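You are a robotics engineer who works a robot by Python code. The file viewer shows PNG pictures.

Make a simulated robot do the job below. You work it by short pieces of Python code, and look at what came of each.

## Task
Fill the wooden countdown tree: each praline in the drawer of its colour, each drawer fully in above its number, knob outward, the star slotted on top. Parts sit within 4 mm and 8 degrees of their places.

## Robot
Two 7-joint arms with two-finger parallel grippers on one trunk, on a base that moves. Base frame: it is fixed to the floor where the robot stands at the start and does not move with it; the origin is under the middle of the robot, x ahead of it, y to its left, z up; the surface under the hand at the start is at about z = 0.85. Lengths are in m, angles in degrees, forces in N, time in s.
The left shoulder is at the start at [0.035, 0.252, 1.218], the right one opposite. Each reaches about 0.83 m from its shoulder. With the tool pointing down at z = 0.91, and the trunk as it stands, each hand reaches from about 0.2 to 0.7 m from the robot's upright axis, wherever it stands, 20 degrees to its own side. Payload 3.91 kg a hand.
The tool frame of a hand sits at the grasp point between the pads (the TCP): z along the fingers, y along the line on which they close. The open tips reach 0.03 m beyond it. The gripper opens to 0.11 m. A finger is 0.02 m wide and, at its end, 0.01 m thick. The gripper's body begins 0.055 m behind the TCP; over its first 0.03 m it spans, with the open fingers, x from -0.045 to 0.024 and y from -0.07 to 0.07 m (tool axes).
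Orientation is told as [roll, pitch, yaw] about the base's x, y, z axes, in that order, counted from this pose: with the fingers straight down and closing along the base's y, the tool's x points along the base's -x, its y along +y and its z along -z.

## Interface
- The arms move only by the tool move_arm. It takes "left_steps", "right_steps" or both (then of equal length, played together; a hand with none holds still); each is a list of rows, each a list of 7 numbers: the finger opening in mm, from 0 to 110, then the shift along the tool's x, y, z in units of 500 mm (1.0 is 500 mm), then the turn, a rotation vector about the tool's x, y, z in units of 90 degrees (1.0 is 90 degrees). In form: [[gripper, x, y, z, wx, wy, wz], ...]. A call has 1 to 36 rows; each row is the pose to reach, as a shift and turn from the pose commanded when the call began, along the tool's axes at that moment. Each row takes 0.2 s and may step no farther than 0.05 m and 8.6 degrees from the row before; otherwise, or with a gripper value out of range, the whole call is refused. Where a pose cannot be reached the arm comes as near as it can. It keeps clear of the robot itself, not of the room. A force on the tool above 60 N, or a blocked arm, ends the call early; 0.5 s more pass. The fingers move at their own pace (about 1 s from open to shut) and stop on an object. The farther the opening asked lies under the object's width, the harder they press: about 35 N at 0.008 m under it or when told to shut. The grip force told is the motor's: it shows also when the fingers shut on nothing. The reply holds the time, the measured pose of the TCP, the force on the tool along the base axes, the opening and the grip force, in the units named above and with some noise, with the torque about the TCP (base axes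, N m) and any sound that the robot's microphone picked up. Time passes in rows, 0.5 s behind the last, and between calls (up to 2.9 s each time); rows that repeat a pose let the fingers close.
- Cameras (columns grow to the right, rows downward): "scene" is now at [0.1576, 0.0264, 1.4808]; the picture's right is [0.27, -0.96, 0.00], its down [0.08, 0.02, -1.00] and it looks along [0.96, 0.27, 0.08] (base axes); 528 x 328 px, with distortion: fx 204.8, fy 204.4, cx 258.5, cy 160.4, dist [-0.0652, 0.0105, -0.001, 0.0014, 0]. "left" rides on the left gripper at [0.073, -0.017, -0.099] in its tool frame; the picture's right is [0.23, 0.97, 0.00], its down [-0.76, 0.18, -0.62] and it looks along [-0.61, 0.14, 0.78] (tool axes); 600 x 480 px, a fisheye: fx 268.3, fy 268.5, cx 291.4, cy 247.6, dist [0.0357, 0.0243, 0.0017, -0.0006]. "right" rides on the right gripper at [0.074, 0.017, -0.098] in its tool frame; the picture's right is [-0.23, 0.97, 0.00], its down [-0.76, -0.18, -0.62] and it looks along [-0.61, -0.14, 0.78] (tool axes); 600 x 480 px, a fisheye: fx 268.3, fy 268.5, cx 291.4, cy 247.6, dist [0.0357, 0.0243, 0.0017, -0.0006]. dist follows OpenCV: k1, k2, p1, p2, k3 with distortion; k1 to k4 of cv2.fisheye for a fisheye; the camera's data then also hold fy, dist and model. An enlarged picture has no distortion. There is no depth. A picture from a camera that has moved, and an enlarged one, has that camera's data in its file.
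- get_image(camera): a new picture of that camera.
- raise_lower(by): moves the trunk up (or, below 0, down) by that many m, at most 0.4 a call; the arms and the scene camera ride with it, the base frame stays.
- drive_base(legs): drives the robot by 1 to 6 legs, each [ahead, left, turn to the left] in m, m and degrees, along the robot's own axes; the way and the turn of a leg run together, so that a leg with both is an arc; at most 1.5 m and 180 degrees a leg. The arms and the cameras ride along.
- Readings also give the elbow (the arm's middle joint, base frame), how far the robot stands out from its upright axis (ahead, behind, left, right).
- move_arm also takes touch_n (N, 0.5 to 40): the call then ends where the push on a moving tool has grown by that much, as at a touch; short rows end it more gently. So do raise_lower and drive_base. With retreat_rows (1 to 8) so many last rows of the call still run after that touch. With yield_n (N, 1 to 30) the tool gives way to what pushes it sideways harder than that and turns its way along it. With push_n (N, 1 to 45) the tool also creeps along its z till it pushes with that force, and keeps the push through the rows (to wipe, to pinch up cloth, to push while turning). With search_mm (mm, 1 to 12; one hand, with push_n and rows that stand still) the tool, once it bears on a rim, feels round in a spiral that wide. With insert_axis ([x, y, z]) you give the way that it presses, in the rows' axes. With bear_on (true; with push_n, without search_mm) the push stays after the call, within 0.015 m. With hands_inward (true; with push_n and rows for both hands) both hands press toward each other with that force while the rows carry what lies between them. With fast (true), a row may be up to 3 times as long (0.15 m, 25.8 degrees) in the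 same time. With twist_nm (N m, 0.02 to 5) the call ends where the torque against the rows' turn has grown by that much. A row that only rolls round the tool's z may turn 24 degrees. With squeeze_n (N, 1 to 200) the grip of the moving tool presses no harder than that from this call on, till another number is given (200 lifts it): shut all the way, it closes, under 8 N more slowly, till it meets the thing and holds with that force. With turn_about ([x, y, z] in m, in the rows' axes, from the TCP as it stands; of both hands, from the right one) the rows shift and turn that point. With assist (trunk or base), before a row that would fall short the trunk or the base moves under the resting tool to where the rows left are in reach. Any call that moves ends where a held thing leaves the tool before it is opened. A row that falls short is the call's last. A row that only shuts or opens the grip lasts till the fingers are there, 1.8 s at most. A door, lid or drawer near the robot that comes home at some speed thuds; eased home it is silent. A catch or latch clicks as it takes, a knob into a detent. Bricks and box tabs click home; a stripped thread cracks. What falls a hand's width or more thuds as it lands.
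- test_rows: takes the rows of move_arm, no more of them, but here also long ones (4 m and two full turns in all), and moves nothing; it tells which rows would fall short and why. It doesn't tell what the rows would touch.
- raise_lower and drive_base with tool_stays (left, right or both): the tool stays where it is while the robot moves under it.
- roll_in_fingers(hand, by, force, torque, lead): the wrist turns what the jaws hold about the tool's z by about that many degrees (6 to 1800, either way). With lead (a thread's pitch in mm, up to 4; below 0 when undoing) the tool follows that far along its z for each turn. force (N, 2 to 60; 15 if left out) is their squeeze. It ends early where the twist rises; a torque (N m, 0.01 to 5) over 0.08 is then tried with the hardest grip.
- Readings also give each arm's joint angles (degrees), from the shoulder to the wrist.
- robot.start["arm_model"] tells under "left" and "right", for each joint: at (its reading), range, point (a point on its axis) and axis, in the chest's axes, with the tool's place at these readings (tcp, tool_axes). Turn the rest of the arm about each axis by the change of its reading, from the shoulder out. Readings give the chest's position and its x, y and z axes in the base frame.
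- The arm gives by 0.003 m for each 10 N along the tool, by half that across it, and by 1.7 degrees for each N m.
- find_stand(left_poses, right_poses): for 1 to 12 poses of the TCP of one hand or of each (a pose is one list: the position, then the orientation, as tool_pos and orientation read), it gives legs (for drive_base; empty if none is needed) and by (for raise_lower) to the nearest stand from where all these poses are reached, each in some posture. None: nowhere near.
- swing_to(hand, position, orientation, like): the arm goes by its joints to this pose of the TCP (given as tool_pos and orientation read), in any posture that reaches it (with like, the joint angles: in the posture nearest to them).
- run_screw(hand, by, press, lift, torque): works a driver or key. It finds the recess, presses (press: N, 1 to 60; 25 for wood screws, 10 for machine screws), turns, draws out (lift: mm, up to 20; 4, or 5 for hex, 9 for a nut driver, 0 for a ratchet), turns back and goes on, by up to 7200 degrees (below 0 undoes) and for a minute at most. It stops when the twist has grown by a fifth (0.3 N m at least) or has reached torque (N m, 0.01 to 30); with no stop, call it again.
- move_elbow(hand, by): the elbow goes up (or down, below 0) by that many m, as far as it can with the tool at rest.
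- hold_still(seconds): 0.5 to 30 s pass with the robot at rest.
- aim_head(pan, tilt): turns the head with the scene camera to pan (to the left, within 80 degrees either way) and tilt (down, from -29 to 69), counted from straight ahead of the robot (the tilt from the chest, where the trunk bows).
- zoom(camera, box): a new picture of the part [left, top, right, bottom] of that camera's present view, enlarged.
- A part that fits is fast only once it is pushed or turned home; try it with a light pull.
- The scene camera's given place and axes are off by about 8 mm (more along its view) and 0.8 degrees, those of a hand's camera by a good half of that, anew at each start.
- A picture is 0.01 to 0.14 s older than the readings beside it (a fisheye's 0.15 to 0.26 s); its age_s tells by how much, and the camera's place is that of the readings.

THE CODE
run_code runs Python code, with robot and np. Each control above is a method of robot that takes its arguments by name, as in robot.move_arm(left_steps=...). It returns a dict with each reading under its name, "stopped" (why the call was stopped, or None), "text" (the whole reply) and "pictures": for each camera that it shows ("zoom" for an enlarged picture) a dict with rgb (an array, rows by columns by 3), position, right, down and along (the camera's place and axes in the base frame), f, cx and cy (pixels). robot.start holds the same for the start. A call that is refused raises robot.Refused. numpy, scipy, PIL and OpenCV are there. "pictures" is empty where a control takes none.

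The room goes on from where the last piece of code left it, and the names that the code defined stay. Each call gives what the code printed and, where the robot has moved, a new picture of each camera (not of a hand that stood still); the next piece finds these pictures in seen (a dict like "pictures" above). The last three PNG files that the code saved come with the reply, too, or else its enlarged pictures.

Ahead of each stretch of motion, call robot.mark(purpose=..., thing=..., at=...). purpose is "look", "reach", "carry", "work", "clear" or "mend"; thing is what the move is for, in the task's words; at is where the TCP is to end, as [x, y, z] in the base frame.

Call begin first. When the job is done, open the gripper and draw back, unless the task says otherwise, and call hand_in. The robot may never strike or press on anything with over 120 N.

Request:
begin()

```text
The code runs in /workdir/runs/start0.
time_s: 0.0
left_tool_pos: [0.3542, 0.0944, 1.3213]
left_orientation: [0.0, 0.0, 0.1]
left_ft_force: [0.3, 0.6, 0.3]
left_ft_torque: [0.02, -0.02, -0.03]
left_grip_width: 0.1098
left_grasp_force: 0.1
left_joint angles: [134.1, 24.8, -70.5, 99.4, -57.5, 113.9, -94.0]
left_elbow: [0.3097, 0.366, 1.373]
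right_tool_pos: [0.2598, -0.1481, 1.3062]
right_orientation: [0.0, 0.0, -0.1]
right_ft_force: [-0.2, 0.7, 0.0]
right_ft_torque: [0.01, 0.0, 0.02]
right_grip_width: 0.1099
right_grasp_force: 0.1
right_joint angles: [129.4, 33.8, -57.1, 120.4, -46.6, 115.2, -77.5]
right_elbow: [0.2975, -0.4146, 1.3444]
trunk travel left (down, up): [-0.473, 0.041]
robot x, y, heading: [0.0026, -0.0012, -0.2]
stands out: [0.405, 0.28, 0.437, 0.492]
chest position: [0.0148, -0.0004, 1.2255]
chest axes: [[0.9582, 0.0, -0.2861], [0.0, 1.0, 0.0], [0.2861, 0.0, 0.9582]]
head pan, tilt: [15.6, -4.8]
at 0 s; pictures: scene, right, left
```

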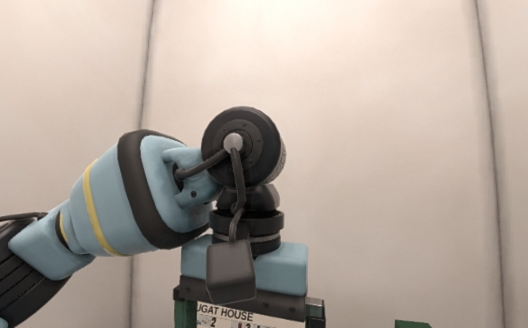

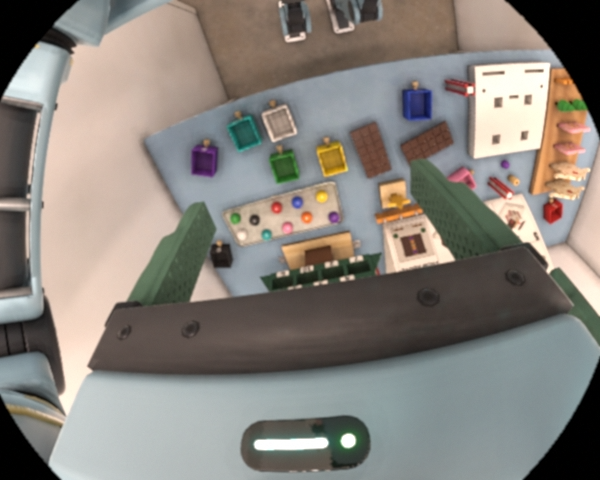

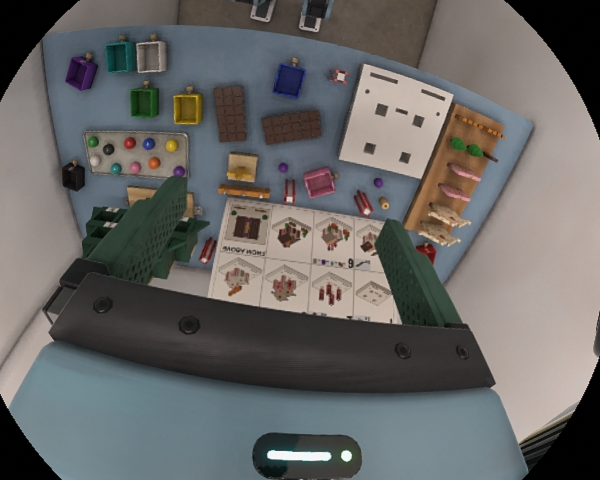

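```python
import json
print(robot.start.keys())
print({k:(v if k!='rgb' else v.shape) for k,v in robot.start['pictures']['right'].items()})
print(robot.start['arm_model'])
robot.mark(purpose="look", thing="countdown tree, drawers and pralines", at=[0.2598,-0.1481,1.3062])
r=robot.aim_head(pan=-20,tilt=45)
print(r['text'])
print(r.keys())
```

```text
dict_keys(['stopped', 'text', 'time_s', 'left_tool_pos', 'left_orientation', 'left_ft_force', 'left_ft_torque', 'left_grip_width', 'left_grasp_force', 'left_joint angles', 'left_elbow', 'right_tool_pos', 'right_orientation', 'right_ft_force', 'right_ft_torque', 'right_grip_width', 'right_grasp_force', 'right_joint angles', 'right_elbow', 'trunk travel left (down, up)', 'robot x, y, heading', 'stands out', 'chest position', 'chest axes', 'head pan, tilt', 'pictures', 'arm_model'])
{'position': array([ 0.1847, -0.1309,  1.4032]), 'right': array([0.226 , 0.9741, 0.0012]), 'down': array([ 0.7612, -0.1773,  0.6238]), 'along': array([ 0.608 , -0.14  , -0.7816]), 'f': 268.3, 'cx': 291.4, 'cy': 247.6, 'fy': 268.5, 'dist': array([ 0.0357,  0.0243,  0.0017, -0.0006]), 'model': 'fisheye', 'age_s': 0.26, 'rgb': (480, 600, 3)}
{'left': {'at': [134.13, 24.85, -70.54, 99.37, -57.52, 113.86, -93.99], 'range': [[-66.0, 170.0], [-23.0, 147.0], [-147.0, 147.0], [2.0, 144.0], [-164.0, 164.0], [-115.0, 115.0], [-172.0, 172.0]], 'point': [[0.02, 0.182, 0.0], [0.02, 0.252, 0.0], [0.085, 0.294, 0.0631], [0.2383, 0.3662, 0.2257], [0.2525, 0.2847, 0.2868], [0.2412, 0.0941, 0.3714], [0.2569, 0.0941, 0.3187]], 'axis': [[0.0, -1.0, 0.0], [-0.6963, 0.0, 0.7178], [-0.6513, -0.4202, -0.6318], [0.757, -0.3023, -0.5793], [0.0543, 0.9126, -0.4053], [0.9558, 0.0699, 0.2855], [-0.2861, -0.0008, 0.9582]], 'slides': [False, False, False, False, False, False, False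], 'tcp': [0.2956, 0.0942, 0.1894], 'tool_axes': [[-0.9582, -0.0003, -0.2861], [-0.0005, 1.0, 0.0006], [0.2861, 0.0008, -0.9582]]}, 'right': {'at': [129.42, 33.82, -57.14, 120.36, -46.59, 115.15, -77.45], 'range': [[-66.0, 170.0], [-23.0, 147.0], [-147.0, 147.0], [2.0, 144.0], [-164.0, 164.0], [-115.0, 115.0], [-172.0, 172.0]], 'point': [[0.02, -0.182, 0.0], [0.02, -0.252, 0.0], [0.0841, -0.3076, 0.0527], [0.2341, -0.4163, 0.1971], [0.2205, -0.3333, 0.2561], [0.1557, -0.1487, 0.3295], [0.1714, -0.1487, 0.2768]], 'axis': [[0.0, -1.0, 0.0], [0.635, 0.0, -0.7725], [0.6418, -0.5566, 0.5276], [-0.7667, -0.4508, 0.4571], [-0.3101, 0.8835, 0.3512], [-0.9353, -0.2172, -0.2795], [0.2863, 0.0003, -0.9581]], 'slides': [False, False, False, False, False, False, False], 'tcp': [0.2101, -0.1487, 0.1474], 'tool_axes': [[-0.9581, 0.0001, -0.2863], [0.0, 1.0, 0.0003], [0.2863, 0.0003, -0.9581]]}}
time_s: 2.4
left_tool_pos: [0.3542, 0.0944, 1.3213]
left_orientation: [0.0, 0.0, 0.1]
left_ft_force: [0.9, -0.5, -1.0]
left_ft_torque: [0.03, 0.0, 0.0]
left_grip_width: 0.1098
left_grasp_force: 0.0
left_joint angles: [134.1, 24.8, -70.5, 99.4, -57.5, 113.9, -94.0]
left_elbow: [0.3097, 0.366, 1.373]
right_tool_pos: [0.2597, -0.1481, 1.3062]
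right_orientation: [0.0, 0.0, -0.1]
right_ft_force: [-0.4, 0.4, -0.2]
right_ft_torque: [0.01, -0.02, -0.02]
right_grip_width: 0.1099
right_grasp_force: 0.1
right_joint angles: [129.4, 33.8, -57.1, 120.4, -46.6, 115.2, -77.5]
right_elbow: [0.2975, -0.4146, 1.3444]
trunk travel left (down, up): [-0.473, 0.041]
robot x, y, heading: [0.0026, -0.0012, -0.2]
stands out: [0.405, 0.28, 0.437, 0.492]
chest position: [0.0148, -0.0004, 1.2255]
chest axes: [[0.9582, 0.0, -0.2861], [0.0, 1.0, 0.0], [0.2861, 0.0, 0.9582]]
head pan, tilt: [-19.9, 45.0]
dict_keys(['stopped', 'text', 'time_s', 'left_tool_pos', 'left_orientation', 'left_ft_force', 'left_ft_torque', 'left_grip_width', 'left_grasp_force', 'left_joint angles', 'left_elbow', 'right_tool_pos', 'right_orientation', 'right_ft_force', 'right_ft_torque', 'right_grip_width', 'right_grasp_force', 'right_joint angles', 'right_elbow', 'trunk travel left (down, up)', 'robot x, y, heading', 'stands out', 'chest position', 'chest axes', 'head pan, tilt', 'pictures'])
at 2 s; pictures: scene
```

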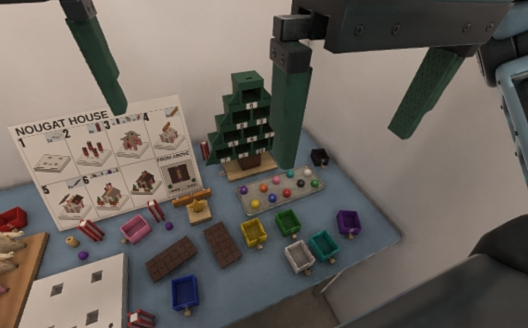

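```python
from PIL import Image
import cv2
P={}
def sv(p,name):
    Image.fromarray(p['rgb']).save(name+'.png'); P[name]=p
def zm(cam,box,name):
    r=robot.zoom(camera=cam,box=box); p=r['pictures']['zoom']; sv(p,name); return p
p=zm('scene',[190,60,300,190],'z1'); print({k:(v if k!='rgb' else v.shape) for k,v in p.items()})
zm('scene',[230,140,370,280],'z2');
zm('scene',[110,170,260,320],'z3');
P['s0']=seen['scene']; P['r0']=robot.start['pictures']['right'];P['l0']=robot.start['pictures']['left']
print({k:(v if k!='rgb' else v.shape) for k,v in P['s0'].items()})
```

```text
{'position': array([ 0.1466, -0.0303,  1.3941]), 'right': array([-0.3411, -0.94  ,  0.    ]), 'down': array([-0.6648,  0.2412, -0.707 ]), 'along': array([ 0.6646, -0.2411, -0.7072]), 'f': 506.3, 'cx': 298.6, 'cy': 254.2, 'age_s': 0.031, 'rgb': (328, 528, 3)}
{'position': array([ 0.1466, -0.0303,  1.3941]), 'right': array([-0.3411, -0.94  ,  0.    ]), 'down': array([-0.6648,  0.2412, -0.707 ]), 'along': array([ 0.6646, -0.2411, -0.7072]), 'f': 204.8, 'cx': 258.5, 'cy': 160.4, 'fy': 204.4, 'dist': array([-0.0652,  0.0105, -0.001 ,  0.0014,  0.    ]), 'model': 'radial', 'age_s': 0.031, 'rgb': (328, 528, 3)}
at 2 s; pictures: z1.png, z2.png, z3.png
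```

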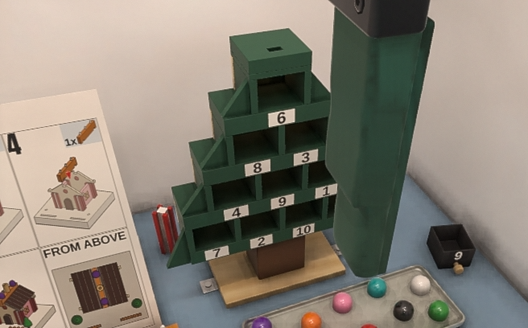

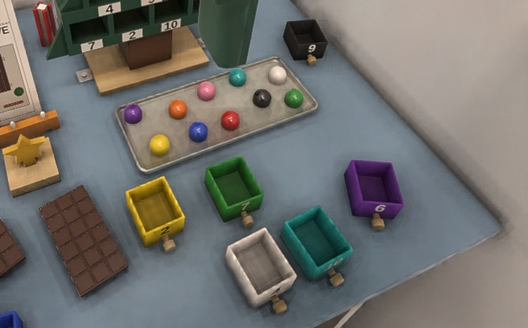

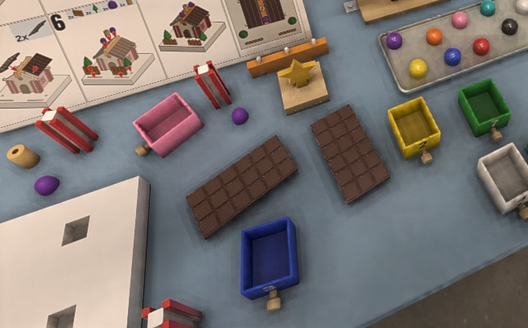

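```python
zm('scene',[0,170,130,328],'z4');
zm('left',[330,50,560,300],'z5');
zm('right',[170,60,400,300],'z6');
```

```text
at 2 s; pictures: z4.png, z5.png, z6.png
```

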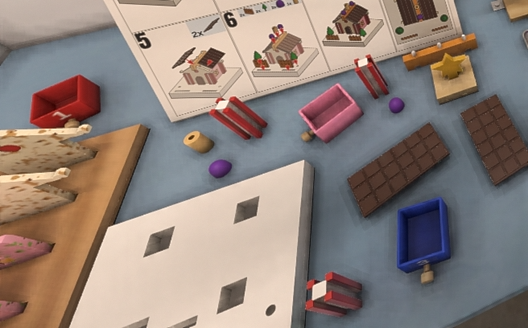

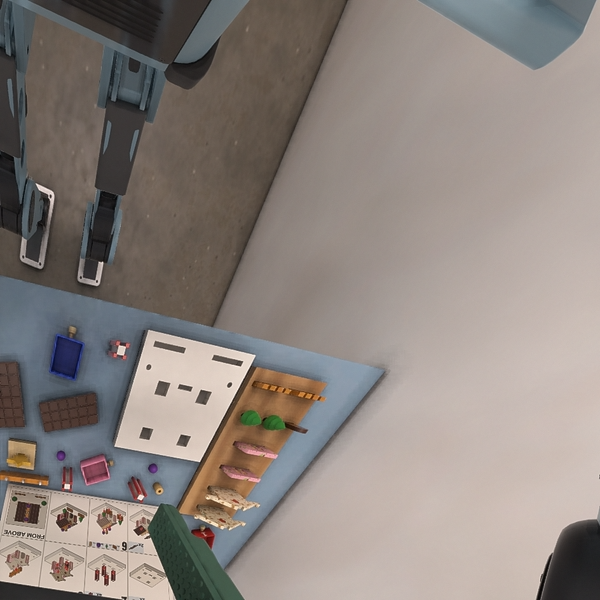

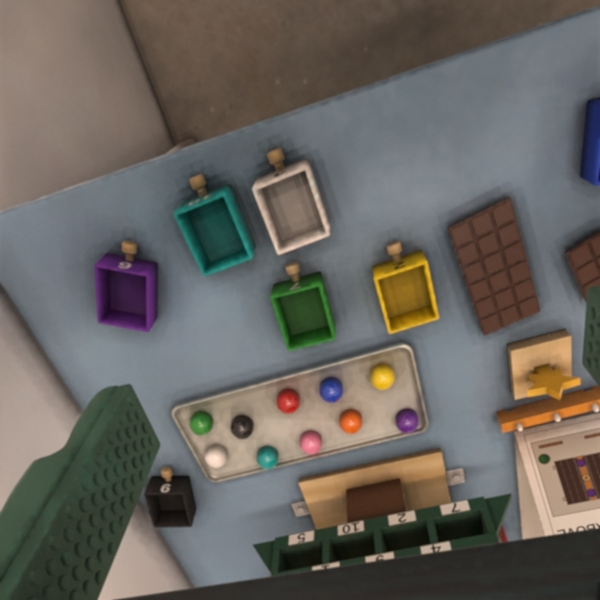

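```python
zm('left',[30,20,300,290],'z7');
zm('right',[380,40,600,290],'z8');
zm('scene',[250,80,420,260],'z9');
```

```text
at 2 s; pictures: z7.png, z8.png, z9.png
```

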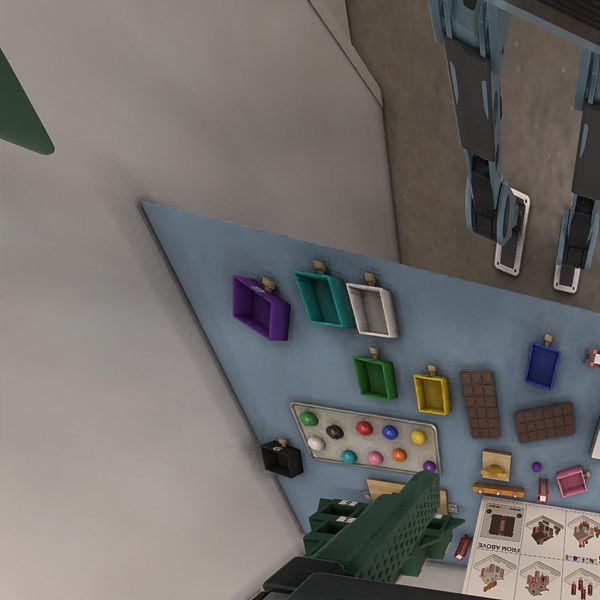

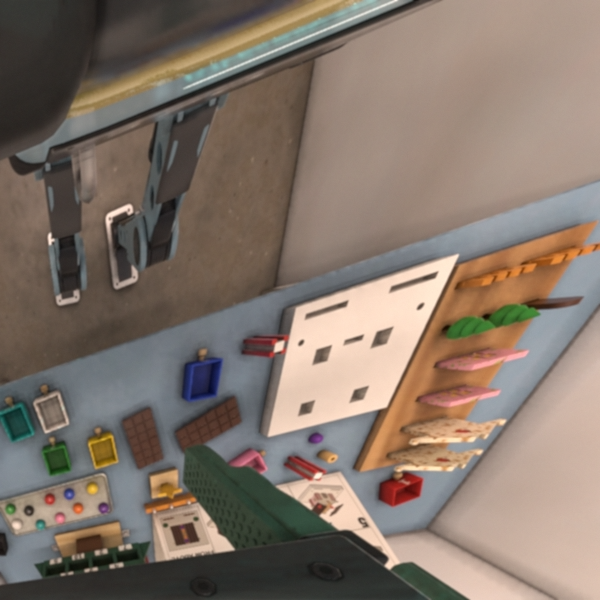

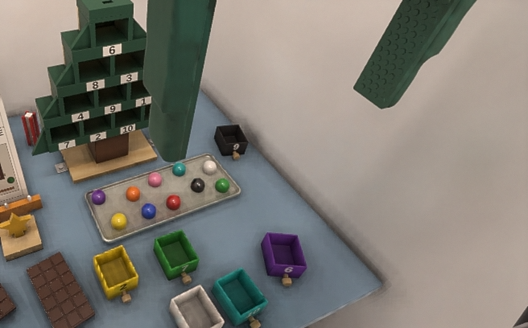

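```python
src='''
import numpy as np, cv2
from PIL import Image
def Rcam(p): 
    R=np.array([p['right'],p['down'],p['along']],float).T
    U,S,Vt=np.linalg.svd(R); return U@Vt
def ray(p,u,v):
    K=np.array([[p['f'],0,p['cx']],[0,p.get('fy',p['f']),p['cy']],[0,0,1]],float)
    pt=np.array([[[u,v]]],float)
    if p.get('model')=='fisheye':
        xd=(u-p['cx'])/p['f']; yd=(v-p['cy'])/p['fy']; td=np.hypot(xd,yd); k=p['dist']; t=td
        for i in range(30):
            f=t*(1+k[0]*t**2+k[1]*t**4+k[2]*t**6+k[3]*t**8)-td
            t-=f/(1+3*k[0]*t**2+5*k[1]*t**4+7*k[2]*t**6+9*k[3]*t**8)
        d=np.array([xd/td*np.sin(t),yd/td*np.sin(t),np.cos(t)]) if td>1e-9 else np.array([0,0,1.])
    elif 'dist' in p and p['dist'] is not None:
        q=cv2.undistortPointsIter(pt,K,np.array(p['dist'],float),None,None,(3,100,1e-10))[0,0]; d=np.array([q[0],q[1],1])
    else:
        d=np.array([(u-p['cx'])/p['f'],(v-p['cy'])/p.get('fy',p['f']),1])
    d=Rcam(p)@d
    return np.array(p['position'],float), d/np.linalg.norm(d)
def onz(p,u,v,z):
    o,d=ray(p,u,v); return o+d*(z-o[2])/d[2]
def proj(p,X):
    X=np.atleast_2d(np.array(X,float)); c=(X-np.array(p['position']))@Rcam(p)
    fx=p['f'];fy=p.get('fy',fx)
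    if p.get('model')=='fisheye':
        r=np.hypot(c[:,0],c[:,1]); t=np.arctan2(r,c[:,2]); k=p['dist']
        td=t*(1+k[0]*t**2+k[1]*t**4+k[2]*t**6+k[3]*t**8); s=td/np.maximum(r,1e-12)
        x=c[:,0]*s;y=c[:,1]*s
    else:
        x=c[:,0]/c[:,2];y=c[:,1]/c[:,2]
        if 'dist' in p and p['dist'] is not None:
            k1,k2,p1,p2,k3=p['dist']; r2=x*x+y*y; g=1+k1*r2+k2*r2**2+k3*r2**3
            x,y=x*g+2*p1*x*y+p2*(r2+2*x*x), y*g+p1*(r2+2*y*y)+2*p2*x*y
    return np.stack([fx*x+p['cx'],fy*y+p['cy']],1)
def tri(obs):
    A=np.zeros((3,3));b=np.zeros(3);rs=[]
    for p,u,v in obs:
        o,d=ray(p,u,v);M=np.eye(3)-np.outer(d,d);A+=M;b+=M@o;rs.append((o,M))
    X=np.linalg.solve(A,b)
    return X,[round(float(np.linalg.norm(M@(X-o)))*1000,1) for o,M in rs]
'''
exec(src)
np.set_printoptions(precision=4,suppress=True)
zm('scene',[195,65,285,185],'z10');
zm('scene',[270,195,370,280],'z11');
zm('scene',[160,185,280,255],'z12');
for n in ['z10','z11','z12','z5','z6','z7']: print(n,{k:(v if k!='rgb' else v.shape) for k,v in P[n].items()})
```

```text
z10 {'position': array([ 0.1466, -0.0303,  1.3941]), 'right': array([-0.3411, -0.94  ,  0.    ]), 'down': array([-0.6648,  0.2412, -0.707 ]), 'along': array([ 0.6646, -0.2411, -0.7072]), 'f': 549.7, 'cx': 315.0, 'cy': 261.5, 'age_s': 0.031, 'rgb': (328, 528, 3)}
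z11 {'position': array([ 0.1466, -0.0303,  1.3941]), 'right': array([-0.3411, -0.94  ,  0.    ]), 'down': array([-0.6648,  0.2412, -0.707 ]), 'along': array([ 0.6646, -0.2411, -0.7072]), 'f': 745.2, 'cx': 32.1, 'cy': -126.5, 'age_s': 0.031, 'rgb': (328, 528, 3)}
z12 {'position': array([ 0.1466, -0.0303,  1.3941]), 'right': array([-0.3411, -0.94  ,  0.    ]), 'down': array([-0.6648,  0.2412, -0.707 ]), 'along': array([ 0.6646, -0.2411, -0.7072]), 'f': 875.1, 'cx': 434.7, 'cy': -97.9, 'age_s': 0.031, 'rgb': (328, 528, 3)}
z5 {'position': array([0.2808, 0.0756, 1.419 ]), 'right': array([-0.2292,  0.9734, -0.0003]), 'down': array([0.7608, 0.1794, 0.6237]), 'along': array([ 0.6071,  0.1428, -0.7817]), 'f': 247.8, 'cx': 68.5, 'cy': 531.2, 'age_s': 0.186, 'rgb': (600, 600, 3)}
z6 {'position': array([ 0.1846, -0.1309,  1.4032]), 'right': array([0.2259, 0.9741, 0.0012]), 'down': array([ 0.7611, -0.1773,  0.6238]), 'along': array([ 0.608 , -0.14  , -0.7815]), 'f': 553.7, 'cx': 318.3, 'cy': 483.3, 'age_s': 0.239, 'rgb': (600, 600, 3)}
z7 {'position': array([0.2808, 0.0756, 1.419 ]), 'right': array([-0.2292,  0.9734, -0.0003]), 'down': array([0.7608, 0.1794, 0.6237]), 'along': array([ 0.6071,  0.1428, -0.7817]), 'f': 253.9, 'cx': 544.3, 'cy': 544.3, 'age_s': 0.186, 'rgb': (600, 600, 3)}
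at 2 s; pictures: z10.png, z11.png, z12.png
```

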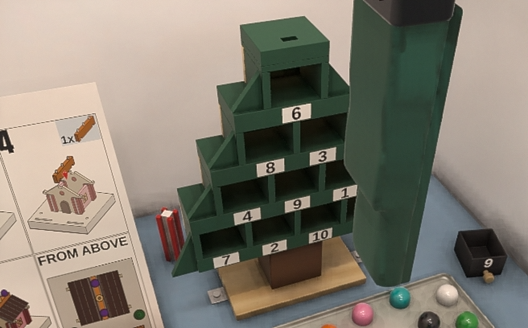

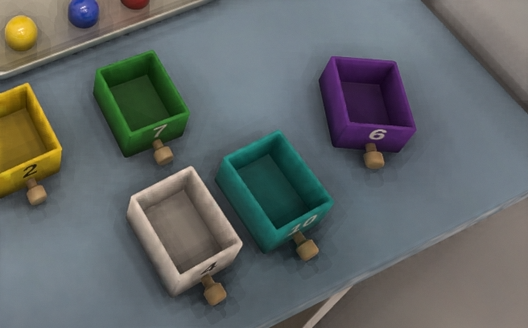

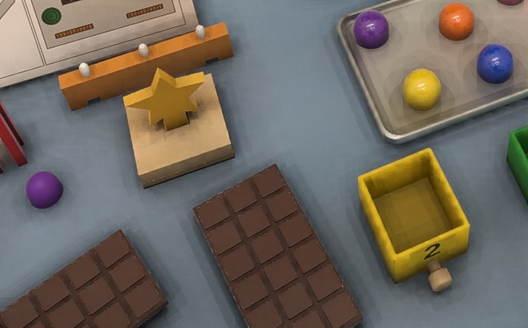

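```python
S=P['s0'];R0=P['r0'];L0=P['l0']
pr={'purple':((P['z2'],133,114),(P['z6'],406,420),(P['z7'],429,467)),
'yellow':((P['z2'],159,145),(P['z6'],383,377),(P['z7'],418,437)),
'green':((P['z2'],294,98),(P['z6'],201,422),(P['z7'],309,419)),
'white':((P['z2'],278,74),(P['z6'],216,456),(P['z7'],316,443)),
'red':((P['z2'],230,120),(P['z6'],288,401),(P['z7'],364,428))}
for k,v in pr.items(): print(k,tri(v), tri(v[:2]), tri([v[0],v[2]]))
for n,(u,v) in {'purpleD':(347,228),'black':(319,162),'blue':(186,297),'pink':(136,233),'red':(12,224),'tablecornerR':(402,238),'tablecornerfarR':(305,128),'star':(198,216),'base':(249,178),'posterL':(45,233),'posterR':(200,186)}.items(): print(n,onz(S,u,v,0.85))
zm('scene',[100,205,170,260],'z13');
zm('scene',[150,265,220,325],'z14');
zm('scene',[0,195,60,245],'z15');
```

```text
purple (array([ 0.5354, -0.1163,  0.8751]), [8.2, 8.5, 13.1]) (array([ 0.5024, -0.1118,  0.9117]), [2.7, 2.7]) (array([ 0.5645, -0.1317,  0.832 ]), [7.7, 7.7])
yellow (array([ 0.4738, -0.1333,  0.8788]), [8.7, 8.3, 13.5]) (array([ 0.4466, -0.1276,  0.913 ]), [3.3, 3.3]) (array([ 0.4979, -0.1504,  0.8352]), [8.2, 8.2])
green (array([ 0.4933, -0.3488,  0.8616]), [10.1, 9.9, 14.4]) (array([ 0.4527, -0.3184,  0.9163]), [3.8, 3.8]) (array([ 0.5252, -0.3932,  0.8056]), [7.8, 7.8])
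white (array([ 0.5392, -0.3464,  0.8669]), [10.4, 9.8, 13.7]) (array([ 0.4906, -0.3142,  0.9259]), [4.0, 4.0]) (array([ 0.5764, -0.3915,  0.8102]), [7.2, 7.2])
red (array([ 0.4836, -0.2406,  0.8705]), [9.2, 8.7, 13.6]) (array([ 0.4519, -0.2255,  0.9117]), [3.6, 3.6]) (array([ 0.5102, -0.2688,  0.8231]), [7.9, 7.9])
purpleD [ 0.3137 -0.3601  0.85  ]
black [ 0.5726 -0.4258  0.85  ]
blue [0.2954 0.0939 0.85  ]
pink [0.5017 0.2116 0.85  ]
red [0.655  0.5923 0.85  ]
tablecornerR [ 0.2312 -0.4878  0.85  ]
tablecornerfarR [ 0.7803 -0.482   0.85  ]
star [0.4986 0.034  0.85  ]
base [ 0.588  -0.1555  0.85  ]
posterL [0.5872 0.4772 0.85  ]
posterR [0.6103 0.0107 0.85  ]
at 2 s; pictures: z13.png, z14.png, z15.png
```

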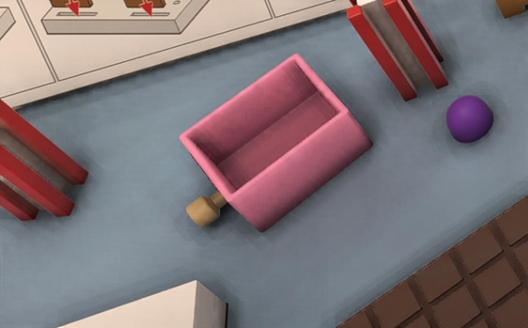

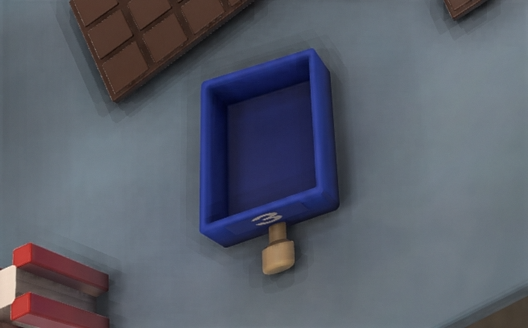

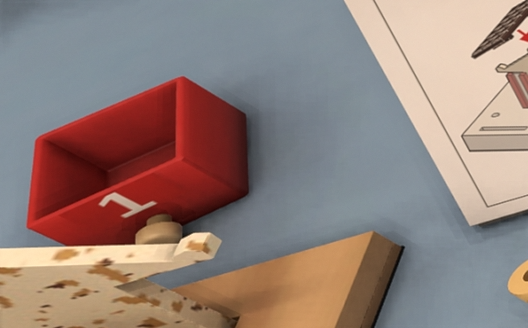

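```python
zm('right',[245,190,395,320],'z16');
zm('left',[50,150,230,300],'z17');
zm('scene',[275,232,325,280],'z18');
```

```text
at 2 s; pictures: z16.png, z17.png, z18.png
```

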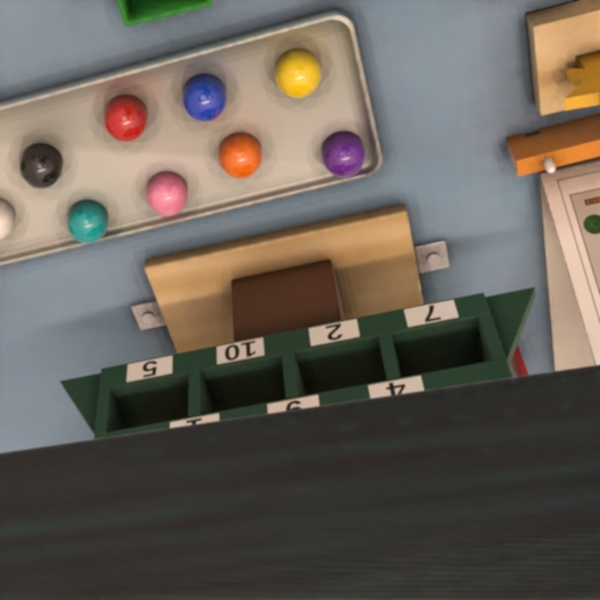

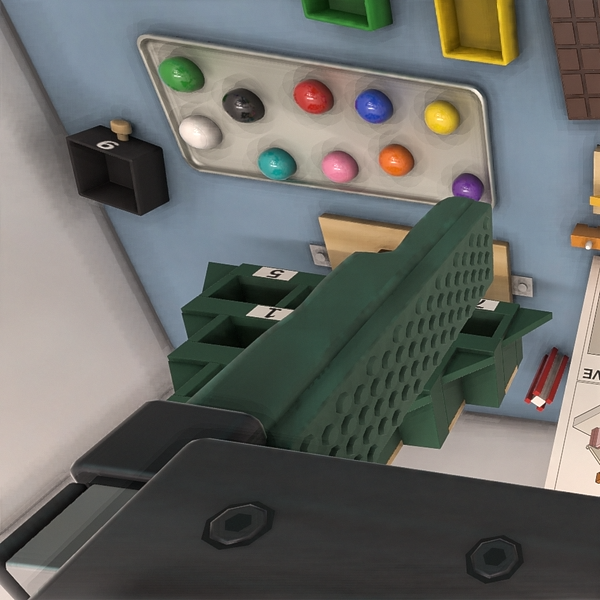

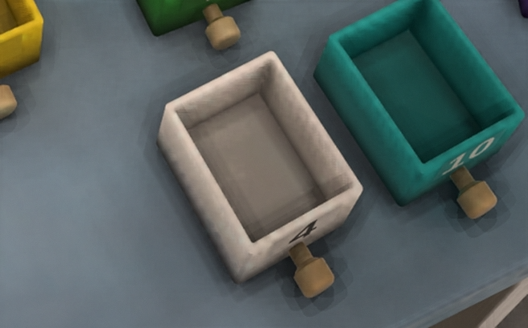

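```python
robot.mark(purpose="look", thing="orange drawer", at=[0.2598,-0.1481,1.3062])
r=robot.aim_head(pan=35,tilt=42)
P['s1']=r['pictures']['scene']
zm('scene',[130,60,400,260],'z19');
```

```text
Traceback (most recent call last):
  File "code8", line 3, in <module>
    P['s1']=r['pictures']['scene']
            ~~~~~~~~~~~~~^^^^^^^^^
KeyError: 'scene'
at 6 s; pictures: scene
```

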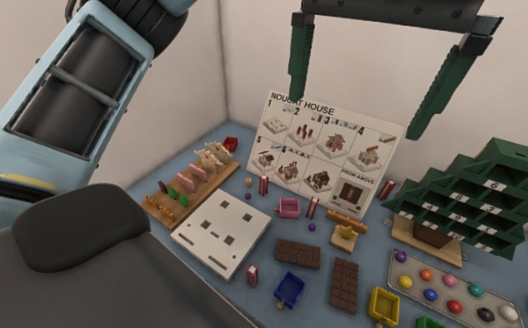

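```python
P['s1']=seen['scene']
zm('scene',[130,100,300,240],'z19');
zm('scene',[340,120,528,280],'z20');
zm('scene',[260,180,330,240],'z21');
```

```text
at 6 s; pictures: z19.png, z20.png, z21.png
```

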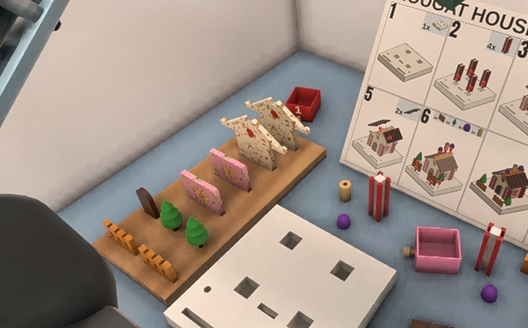

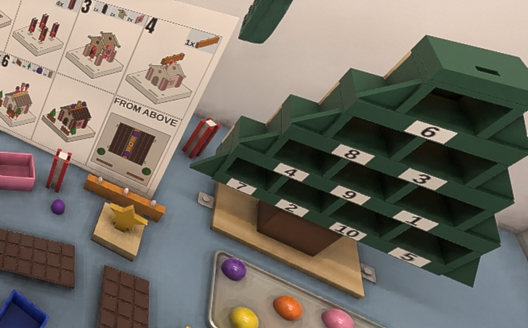

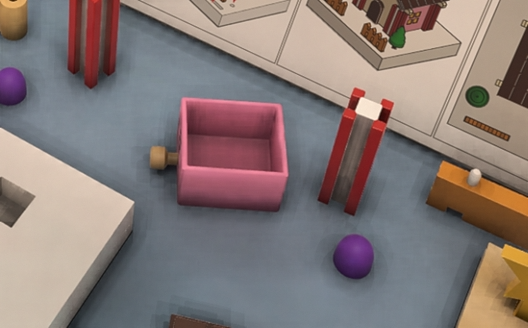

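```python
src2='''
def cur(cam): return robot.get_image(camera=cam)['pictures'][cam]
def zat(cam,X,half,name,base=None):
    b=base if base is not None else cur(cam)
    u,v=proj(b,X)[0]; H,W=b['rgb'].shape[:2]
    hx=half*(W/H if cam=='scene' else 1); hy=half
    u=min(max(u,hx),W-hx); v=min(max(v,hy),H-hy)
    r=robot.zoom(camera=cam,box=[int(round(u-hx)),int(round(v-hy)),int(round(u+hx)),int(round(v+hy))])
    p=r['pictures']['zoom']; p['cam']=cam; p['rd']={k:v for k,v in r.items() if k not in('pictures','text')}
    P[name]=p; return p
def show(names,out,cols=2,scale=1):
    ims=[P[n]['rgb'] if isinstance(n,str) else n for n in names]
    if scale!=1: ims=[cv2.resize(i,None,fx=scale,fy=scale,interpolation=cv2.INTER_CUBIC) for i in ims]
    h=max(i.shape[0] for i in ims);w=max(i.shape[1] for i in ims);rows=(len(ims)+cols-1)//cols
    M=np.zeros((rows*h,min(cols,len(ims))*w,3),np.uint8)
    for k,i in enumerate(ims): M[(k//cols)*h:(k//cols)*h+i.shape[0],(k%cols)*w:(k%cols)*w+i.shape[1]]=i
    Image.fromarray(M).save(out+'.png')
'''
exec(src2)
print({k:(v if k!='rgb' else v.shape) for k,v in P['s1'].items()})
r=robot.get_image(camera='scene'); print(r.keys()); print(r['text'])
p=zat('right',[0.5,-0.23,0.86],60,'ra'); print(p['rd'].keys(),p['f'])
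zat('left',[0.5,-0.23,0.86],60,'la')
zat('scene',[0.5,-0.23,0.86],50,'sa')
show(['ra','la','sa'],'o1')
for u,v in [(385,105),(400,260),(350,20),(310,0)]: print(onz(P['z7'],u,v,0))
for u,v in [(215,325),(345,0)]: print(onz(P['z5'],u,v,0))
print(onz(P['z5'],385,371,.85),onz(P['z7'],139,201,.85),onz(P['z19'],299,51,.85))
```

```text
{'position': array([0.138 , 0.0524, 1.3987]), 'right': array([ 0.5735, -0.8192,  0.    ]), 'down': array([-0.5488, -0.3842, -0.7424]), 'along': array([ 0.6082,  0.4258, -0.6699]), 'f': 204.8, 'cx': 258.5, 'cy': 160.4, 'fy': 204.4, 'dist': array([-0.0652,  0.0105, -0.001 ,  0.0014,  0.    ]), 'model': 'radial', 'age_s': 0.045, 'rgb': (328, 528, 3)}
dict_keys(['stopped', 'text', 'taken', 'pictures'])
taken
dict_keys(['stopped', '4.73 times; it has an f, cx and cy of its own']) 1269.8
[-0.1504 -0.518   0.    ]
[ 0.171  -0.5105  0.    ]
[-0.2599 -0.5913  0.    ]
[-0.2633 -0.688   0.    ]
[0.1046 0.6962 0.    ]
[-0.5761  0.641   0.    ]
[0.1956 0.6853 0.85  ] [ 0.2613 -0.5036  0.85  ] [0.7955 0.7012 0.85  ]
at 6 s; pictures: o1.png
```

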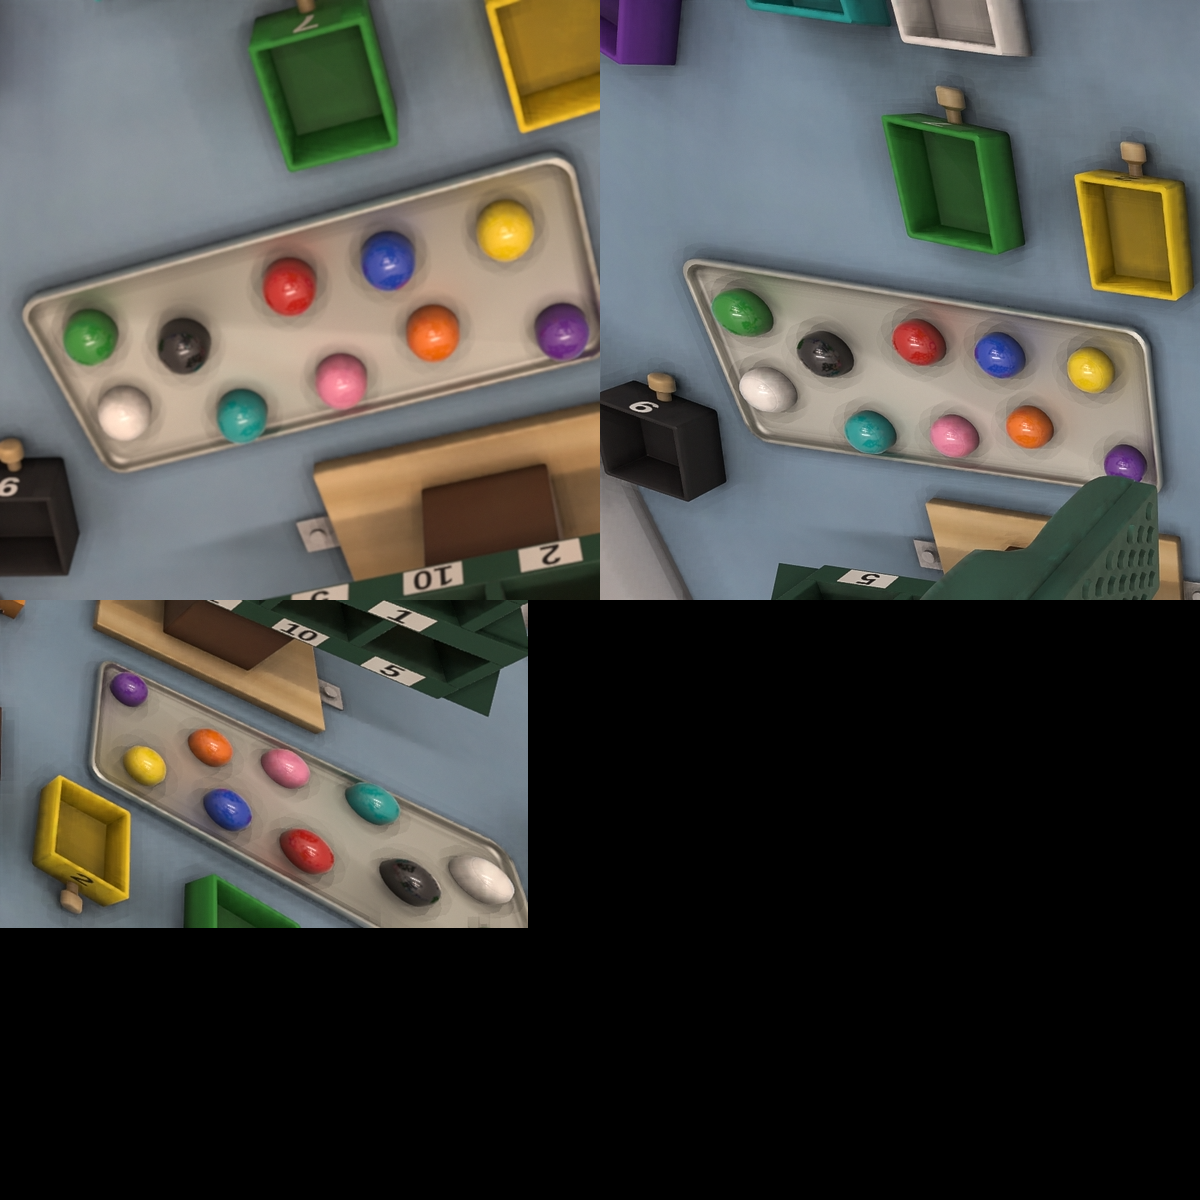

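```python
src3='''
from scipy.optimize import least_squares, minimize
from scipy.spatial.transform import Rotation as Rot
from scipy.ndimage import map_coordinates, gaussian_filter
def patch(p,d,ang,N=120,up=None):
    d=d/np.linalg.norm(d); a=np.array(p['right']) if up is None else np.cross(d,up); a=a-d*(a@d); a/=np.linalg.norm(a); b=np.cross(d,a)
    s=np.linspace(-ang,ang,N); gx,gy=np.meshgrid(s,s)
    D=d+gx[...,None]*a+gy[...,None]*b
    uv=proj(p,np.array(p['position'])+D.reshape(-1,3)).reshape(N,N,2).astype(np.float32)
    return cv2.remap(p['rgb'],uv[...,0],uv[...,1],cv2.INTER_CUBIC),a,b
def fitball(p,u,v,rang,tol=0.3):
    o,d=ray(p,u,v); N=160; ang=2*rang
    im,a,b=patch(p,d,ang,N)
    lab=cv2.cvtColor(im,cv2.COLOR_RGB2LAB).astype(float); lab[...,1:]*=1.5
    lab=gaussian_filter(lab,(1.2,1.2,0))
    th=np.linspace(0,2*np.pi,72,endpoint=False); c,s=np.cos(th),np.sin(th)
    def sc(q):
        x,y,r=q
        A=np.stack([map_coordinates(lab[...,k],[y+(r-1.5)*s,x+(r-1.5)*c],order=1) for k in range(3)],1)
        B=np.stack([map_coordinates(lab[...,k],[y+(r+1.5)*s,x+(r+1.5)*c],order=1) for k in range(3)],1)
        return -np.mean(np.sqrt(np.linalg.norm(A-B,axis=1)+0.5))
    c0=(N-1)/2; best=sorted([(sc((c0+i,c0+j,r)),c0+i,c0+j,r) for i in range(-15,16,3) for j in range(-15,16,3) for r in (34,37,40,43,46)])[:3]
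    q=min((minimize(sc,bb[1:],method='Nelder-Mead',options=dict(initial_simplex=np.array(bb[1:])+np.vstack([np.zeros(3),np.eye(3)*1.5]))) for bb in best),key=lambda r:r.fun).x
    k=2*ang/(N-1); dd=d+(q[0]-c0)*k*a+(q[1]-c0)*k*b; dd/=np.linalg.norm(dd)
    vis=im.copy(); cv2.circle(vis,(int(q[0]*16),int(q[1]*16)),int(q[2]*16),(255,255,0),1,cv2.LINE_AA,4)
    return dd,np.arctan(q[2]*k),vis
'''
exec(src3)
cols=['green','white','black','teal','red','pink','blue','orange','yellow','purple']
g={'ra':[(90,336),(124,412),(184,345),(241,415),(289,286),(341,380),(387,260),(432,333),(505,230),(562,331)],
'la':[(142,312),(168,389),(224,353),(270,432),(319,342),(354,436),(400,355),(430,427),(490,370),(524,464)],
'sa':[None,(481,280),(410,282),(373,203),(306,250),(285,168),(227,209),(210,147),(145,165),(129,89)],
'z2':[(294,98),(278,74),(262,98),(238,77),(230,120),(206,90),(198,131),(178,109),(159,145),(133,114)]}
OBS=[];vis=[]
for n,l in g.items():
    for c,uv in zip(cols,l):
        if uv is None: vis.append(np.zeros((160,160,3),np.uint8)); continue
        X=onz(P[n],*uv,0.865); dist=np.linalg.norm(X-P[n]['position'])
        d,ra,vv=fitball(P[n],*uv,0.012/dist); vis.append(vv)
        OBS.append((n,c,d,ra)); print(n,c,X,round(np.sin(ra)*dist*2000,1))
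show(vis,'o1',cols=10)
```

```text
ra green [ 0.4862 -0.3375  0.865 ] 27.8
ra white [ 0.5342 -0.3368  0.865 ] 28.5
ra black [ 0.5018 -0.2935  0.865 ] 27.6
ra teal [ 0.5499 -0.2779  0.865 ] 28.1
ra red [ 0.4811 -0.2335  0.865 ] 27.7
ra pink [ 0.5403 -0.2219  0.865 ] 28.2
ra blue [ 0.478  -0.1843  0.865 ] 27.6
ra orange [ 0.5231 -0.1711  0.865 ] 27.9
ra yellow [ 0.475  -0.1269  0.865 ] 26.3
ra purple [ 0.5366 -0.108   0.865 ] 27.5
la green [ 0.5061 -0.3565  0.865 ] 28.1
la white [ 0.5544 -0.3554  0.865 ] 26.4
la black [ 0.521  -0.3127  0.865 ] 28.0
la teal [ 0.5699 -0.2959  0.865 ] 28.2
la red [ 0.4996 -0.2512  0.865 ] 28.1
la pink [ 0.5596 -0.2399  0.865 ] 28.3
la blue [ 0.496  -0.2014  0.865 ] 28.0
la orange [ 0.541  -0.1879  0.865 ] 28.2
la yellow [ 0.4923 -0.145   0.865 ] 26.7
la purple [ 0.5533 -0.1261  0.865 ] 27.1
sa white [ 0.5213 -0.3594  0.865 ] 24.4
sa black [ 0.4903 -0.317   0.865 ] 27.5
sa teal [ 0.5382 -0.3012  0.865 ] 27.9
sa red [ 0.4705 -0.2563  0.865 ] 27.8
sa pink [ 0.5285 -0.2453  0.865 ] 28.6
sa blue [ 0.4675 -0.2071  0.865 ] 27.6
sa orange [ 0.5117 -0.1942  0.865 ] 27.7
sa yellow [ 0.4653 -0.1511  0.865 ] 25.6
sa purple [ 0.5257 -0.1324  0.865 ] 27.1
z2 green [ 0.4808 -0.3496  0.865 ] 27.3
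z2 white [ 0.53   -0.3512  0.865 ] 23.3
z2 black [ 0.4967 -0.3057  0.865 ] 27.2
z2 teal [ 0.5454 -0.2909  0.865 ] 27.5
z2 red [ 0.4771 -0.2449  0.865 ] 27.5
z2 pink [ 0.5385 -0.2349  0.865 ] 29.1
z2 blue [ 0.4754 -0.1957  0.865 ] 27.5
z2 orange [ 0.5199 -0.1834  0.865 ] 27.8
z2 yellow [ 0.4725 -0.138   0.865 ] 24.7
z2 purple [ 0.5334 -0.1203  0.865 ] 27.1
at 6 s; pictures: o1.png
```

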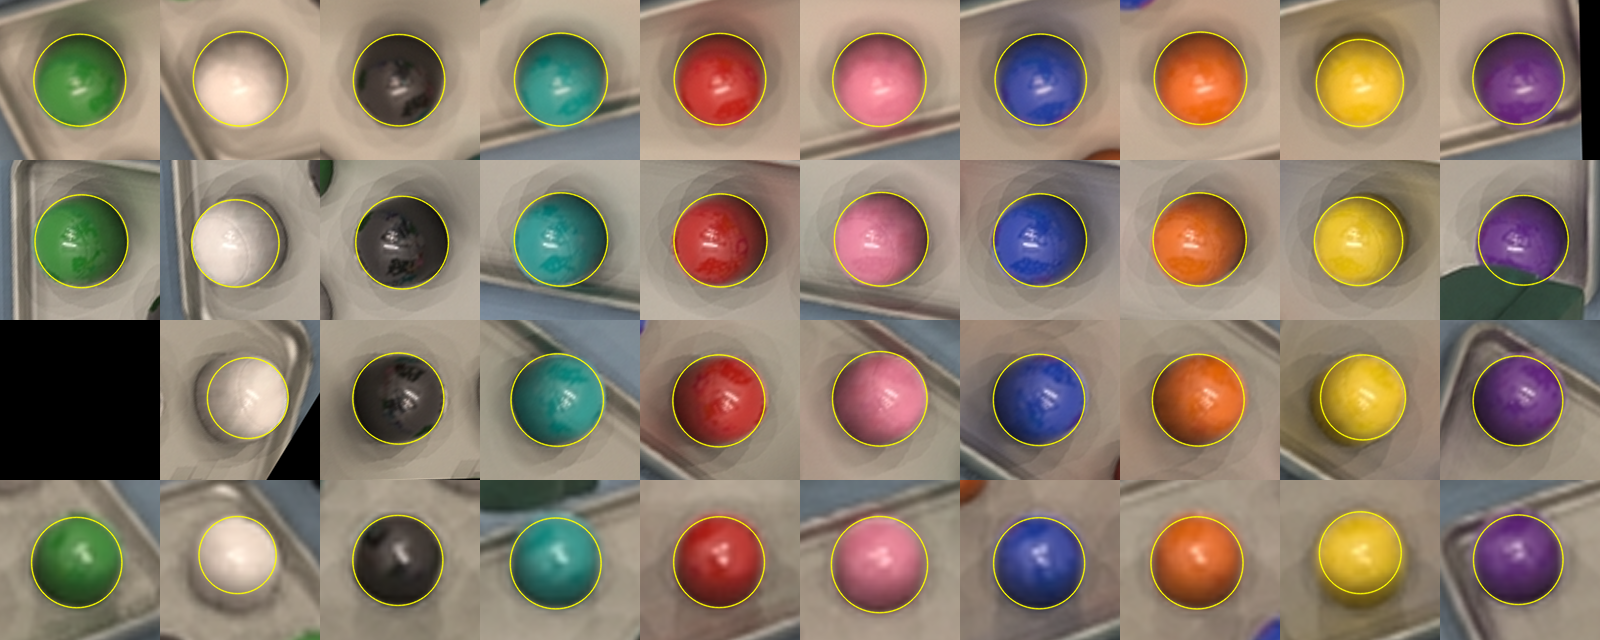

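```python
zat('scene',[0.60,-0.16,1.03],60,'s1tree')
zat('scene',[0.30,0.09,0.87],28,'s1blue')
zat('scene',[0.50,0.03,0.88],28,'s1star')
zat('scene',[0.655,0.59,0.87],28,'s1red')
zat('right',[0.33,-0.28,0.87],60,'rdr')
zat('left',[0.33,-0.28,0.87],60,'ldr')
zat('right',[0.40,0.10,0.87],70,'rbl')
zat('left',[0.40,0.12,0.87],70,'lbl')
show(['s1tree','s1blue','s1star','s1red'],'o1',scale=1.5)
show(['rdr','ldr','rbl','lbl'],'o2')
```

```text
at 6 s; pictures: o1.png, o2.png
```

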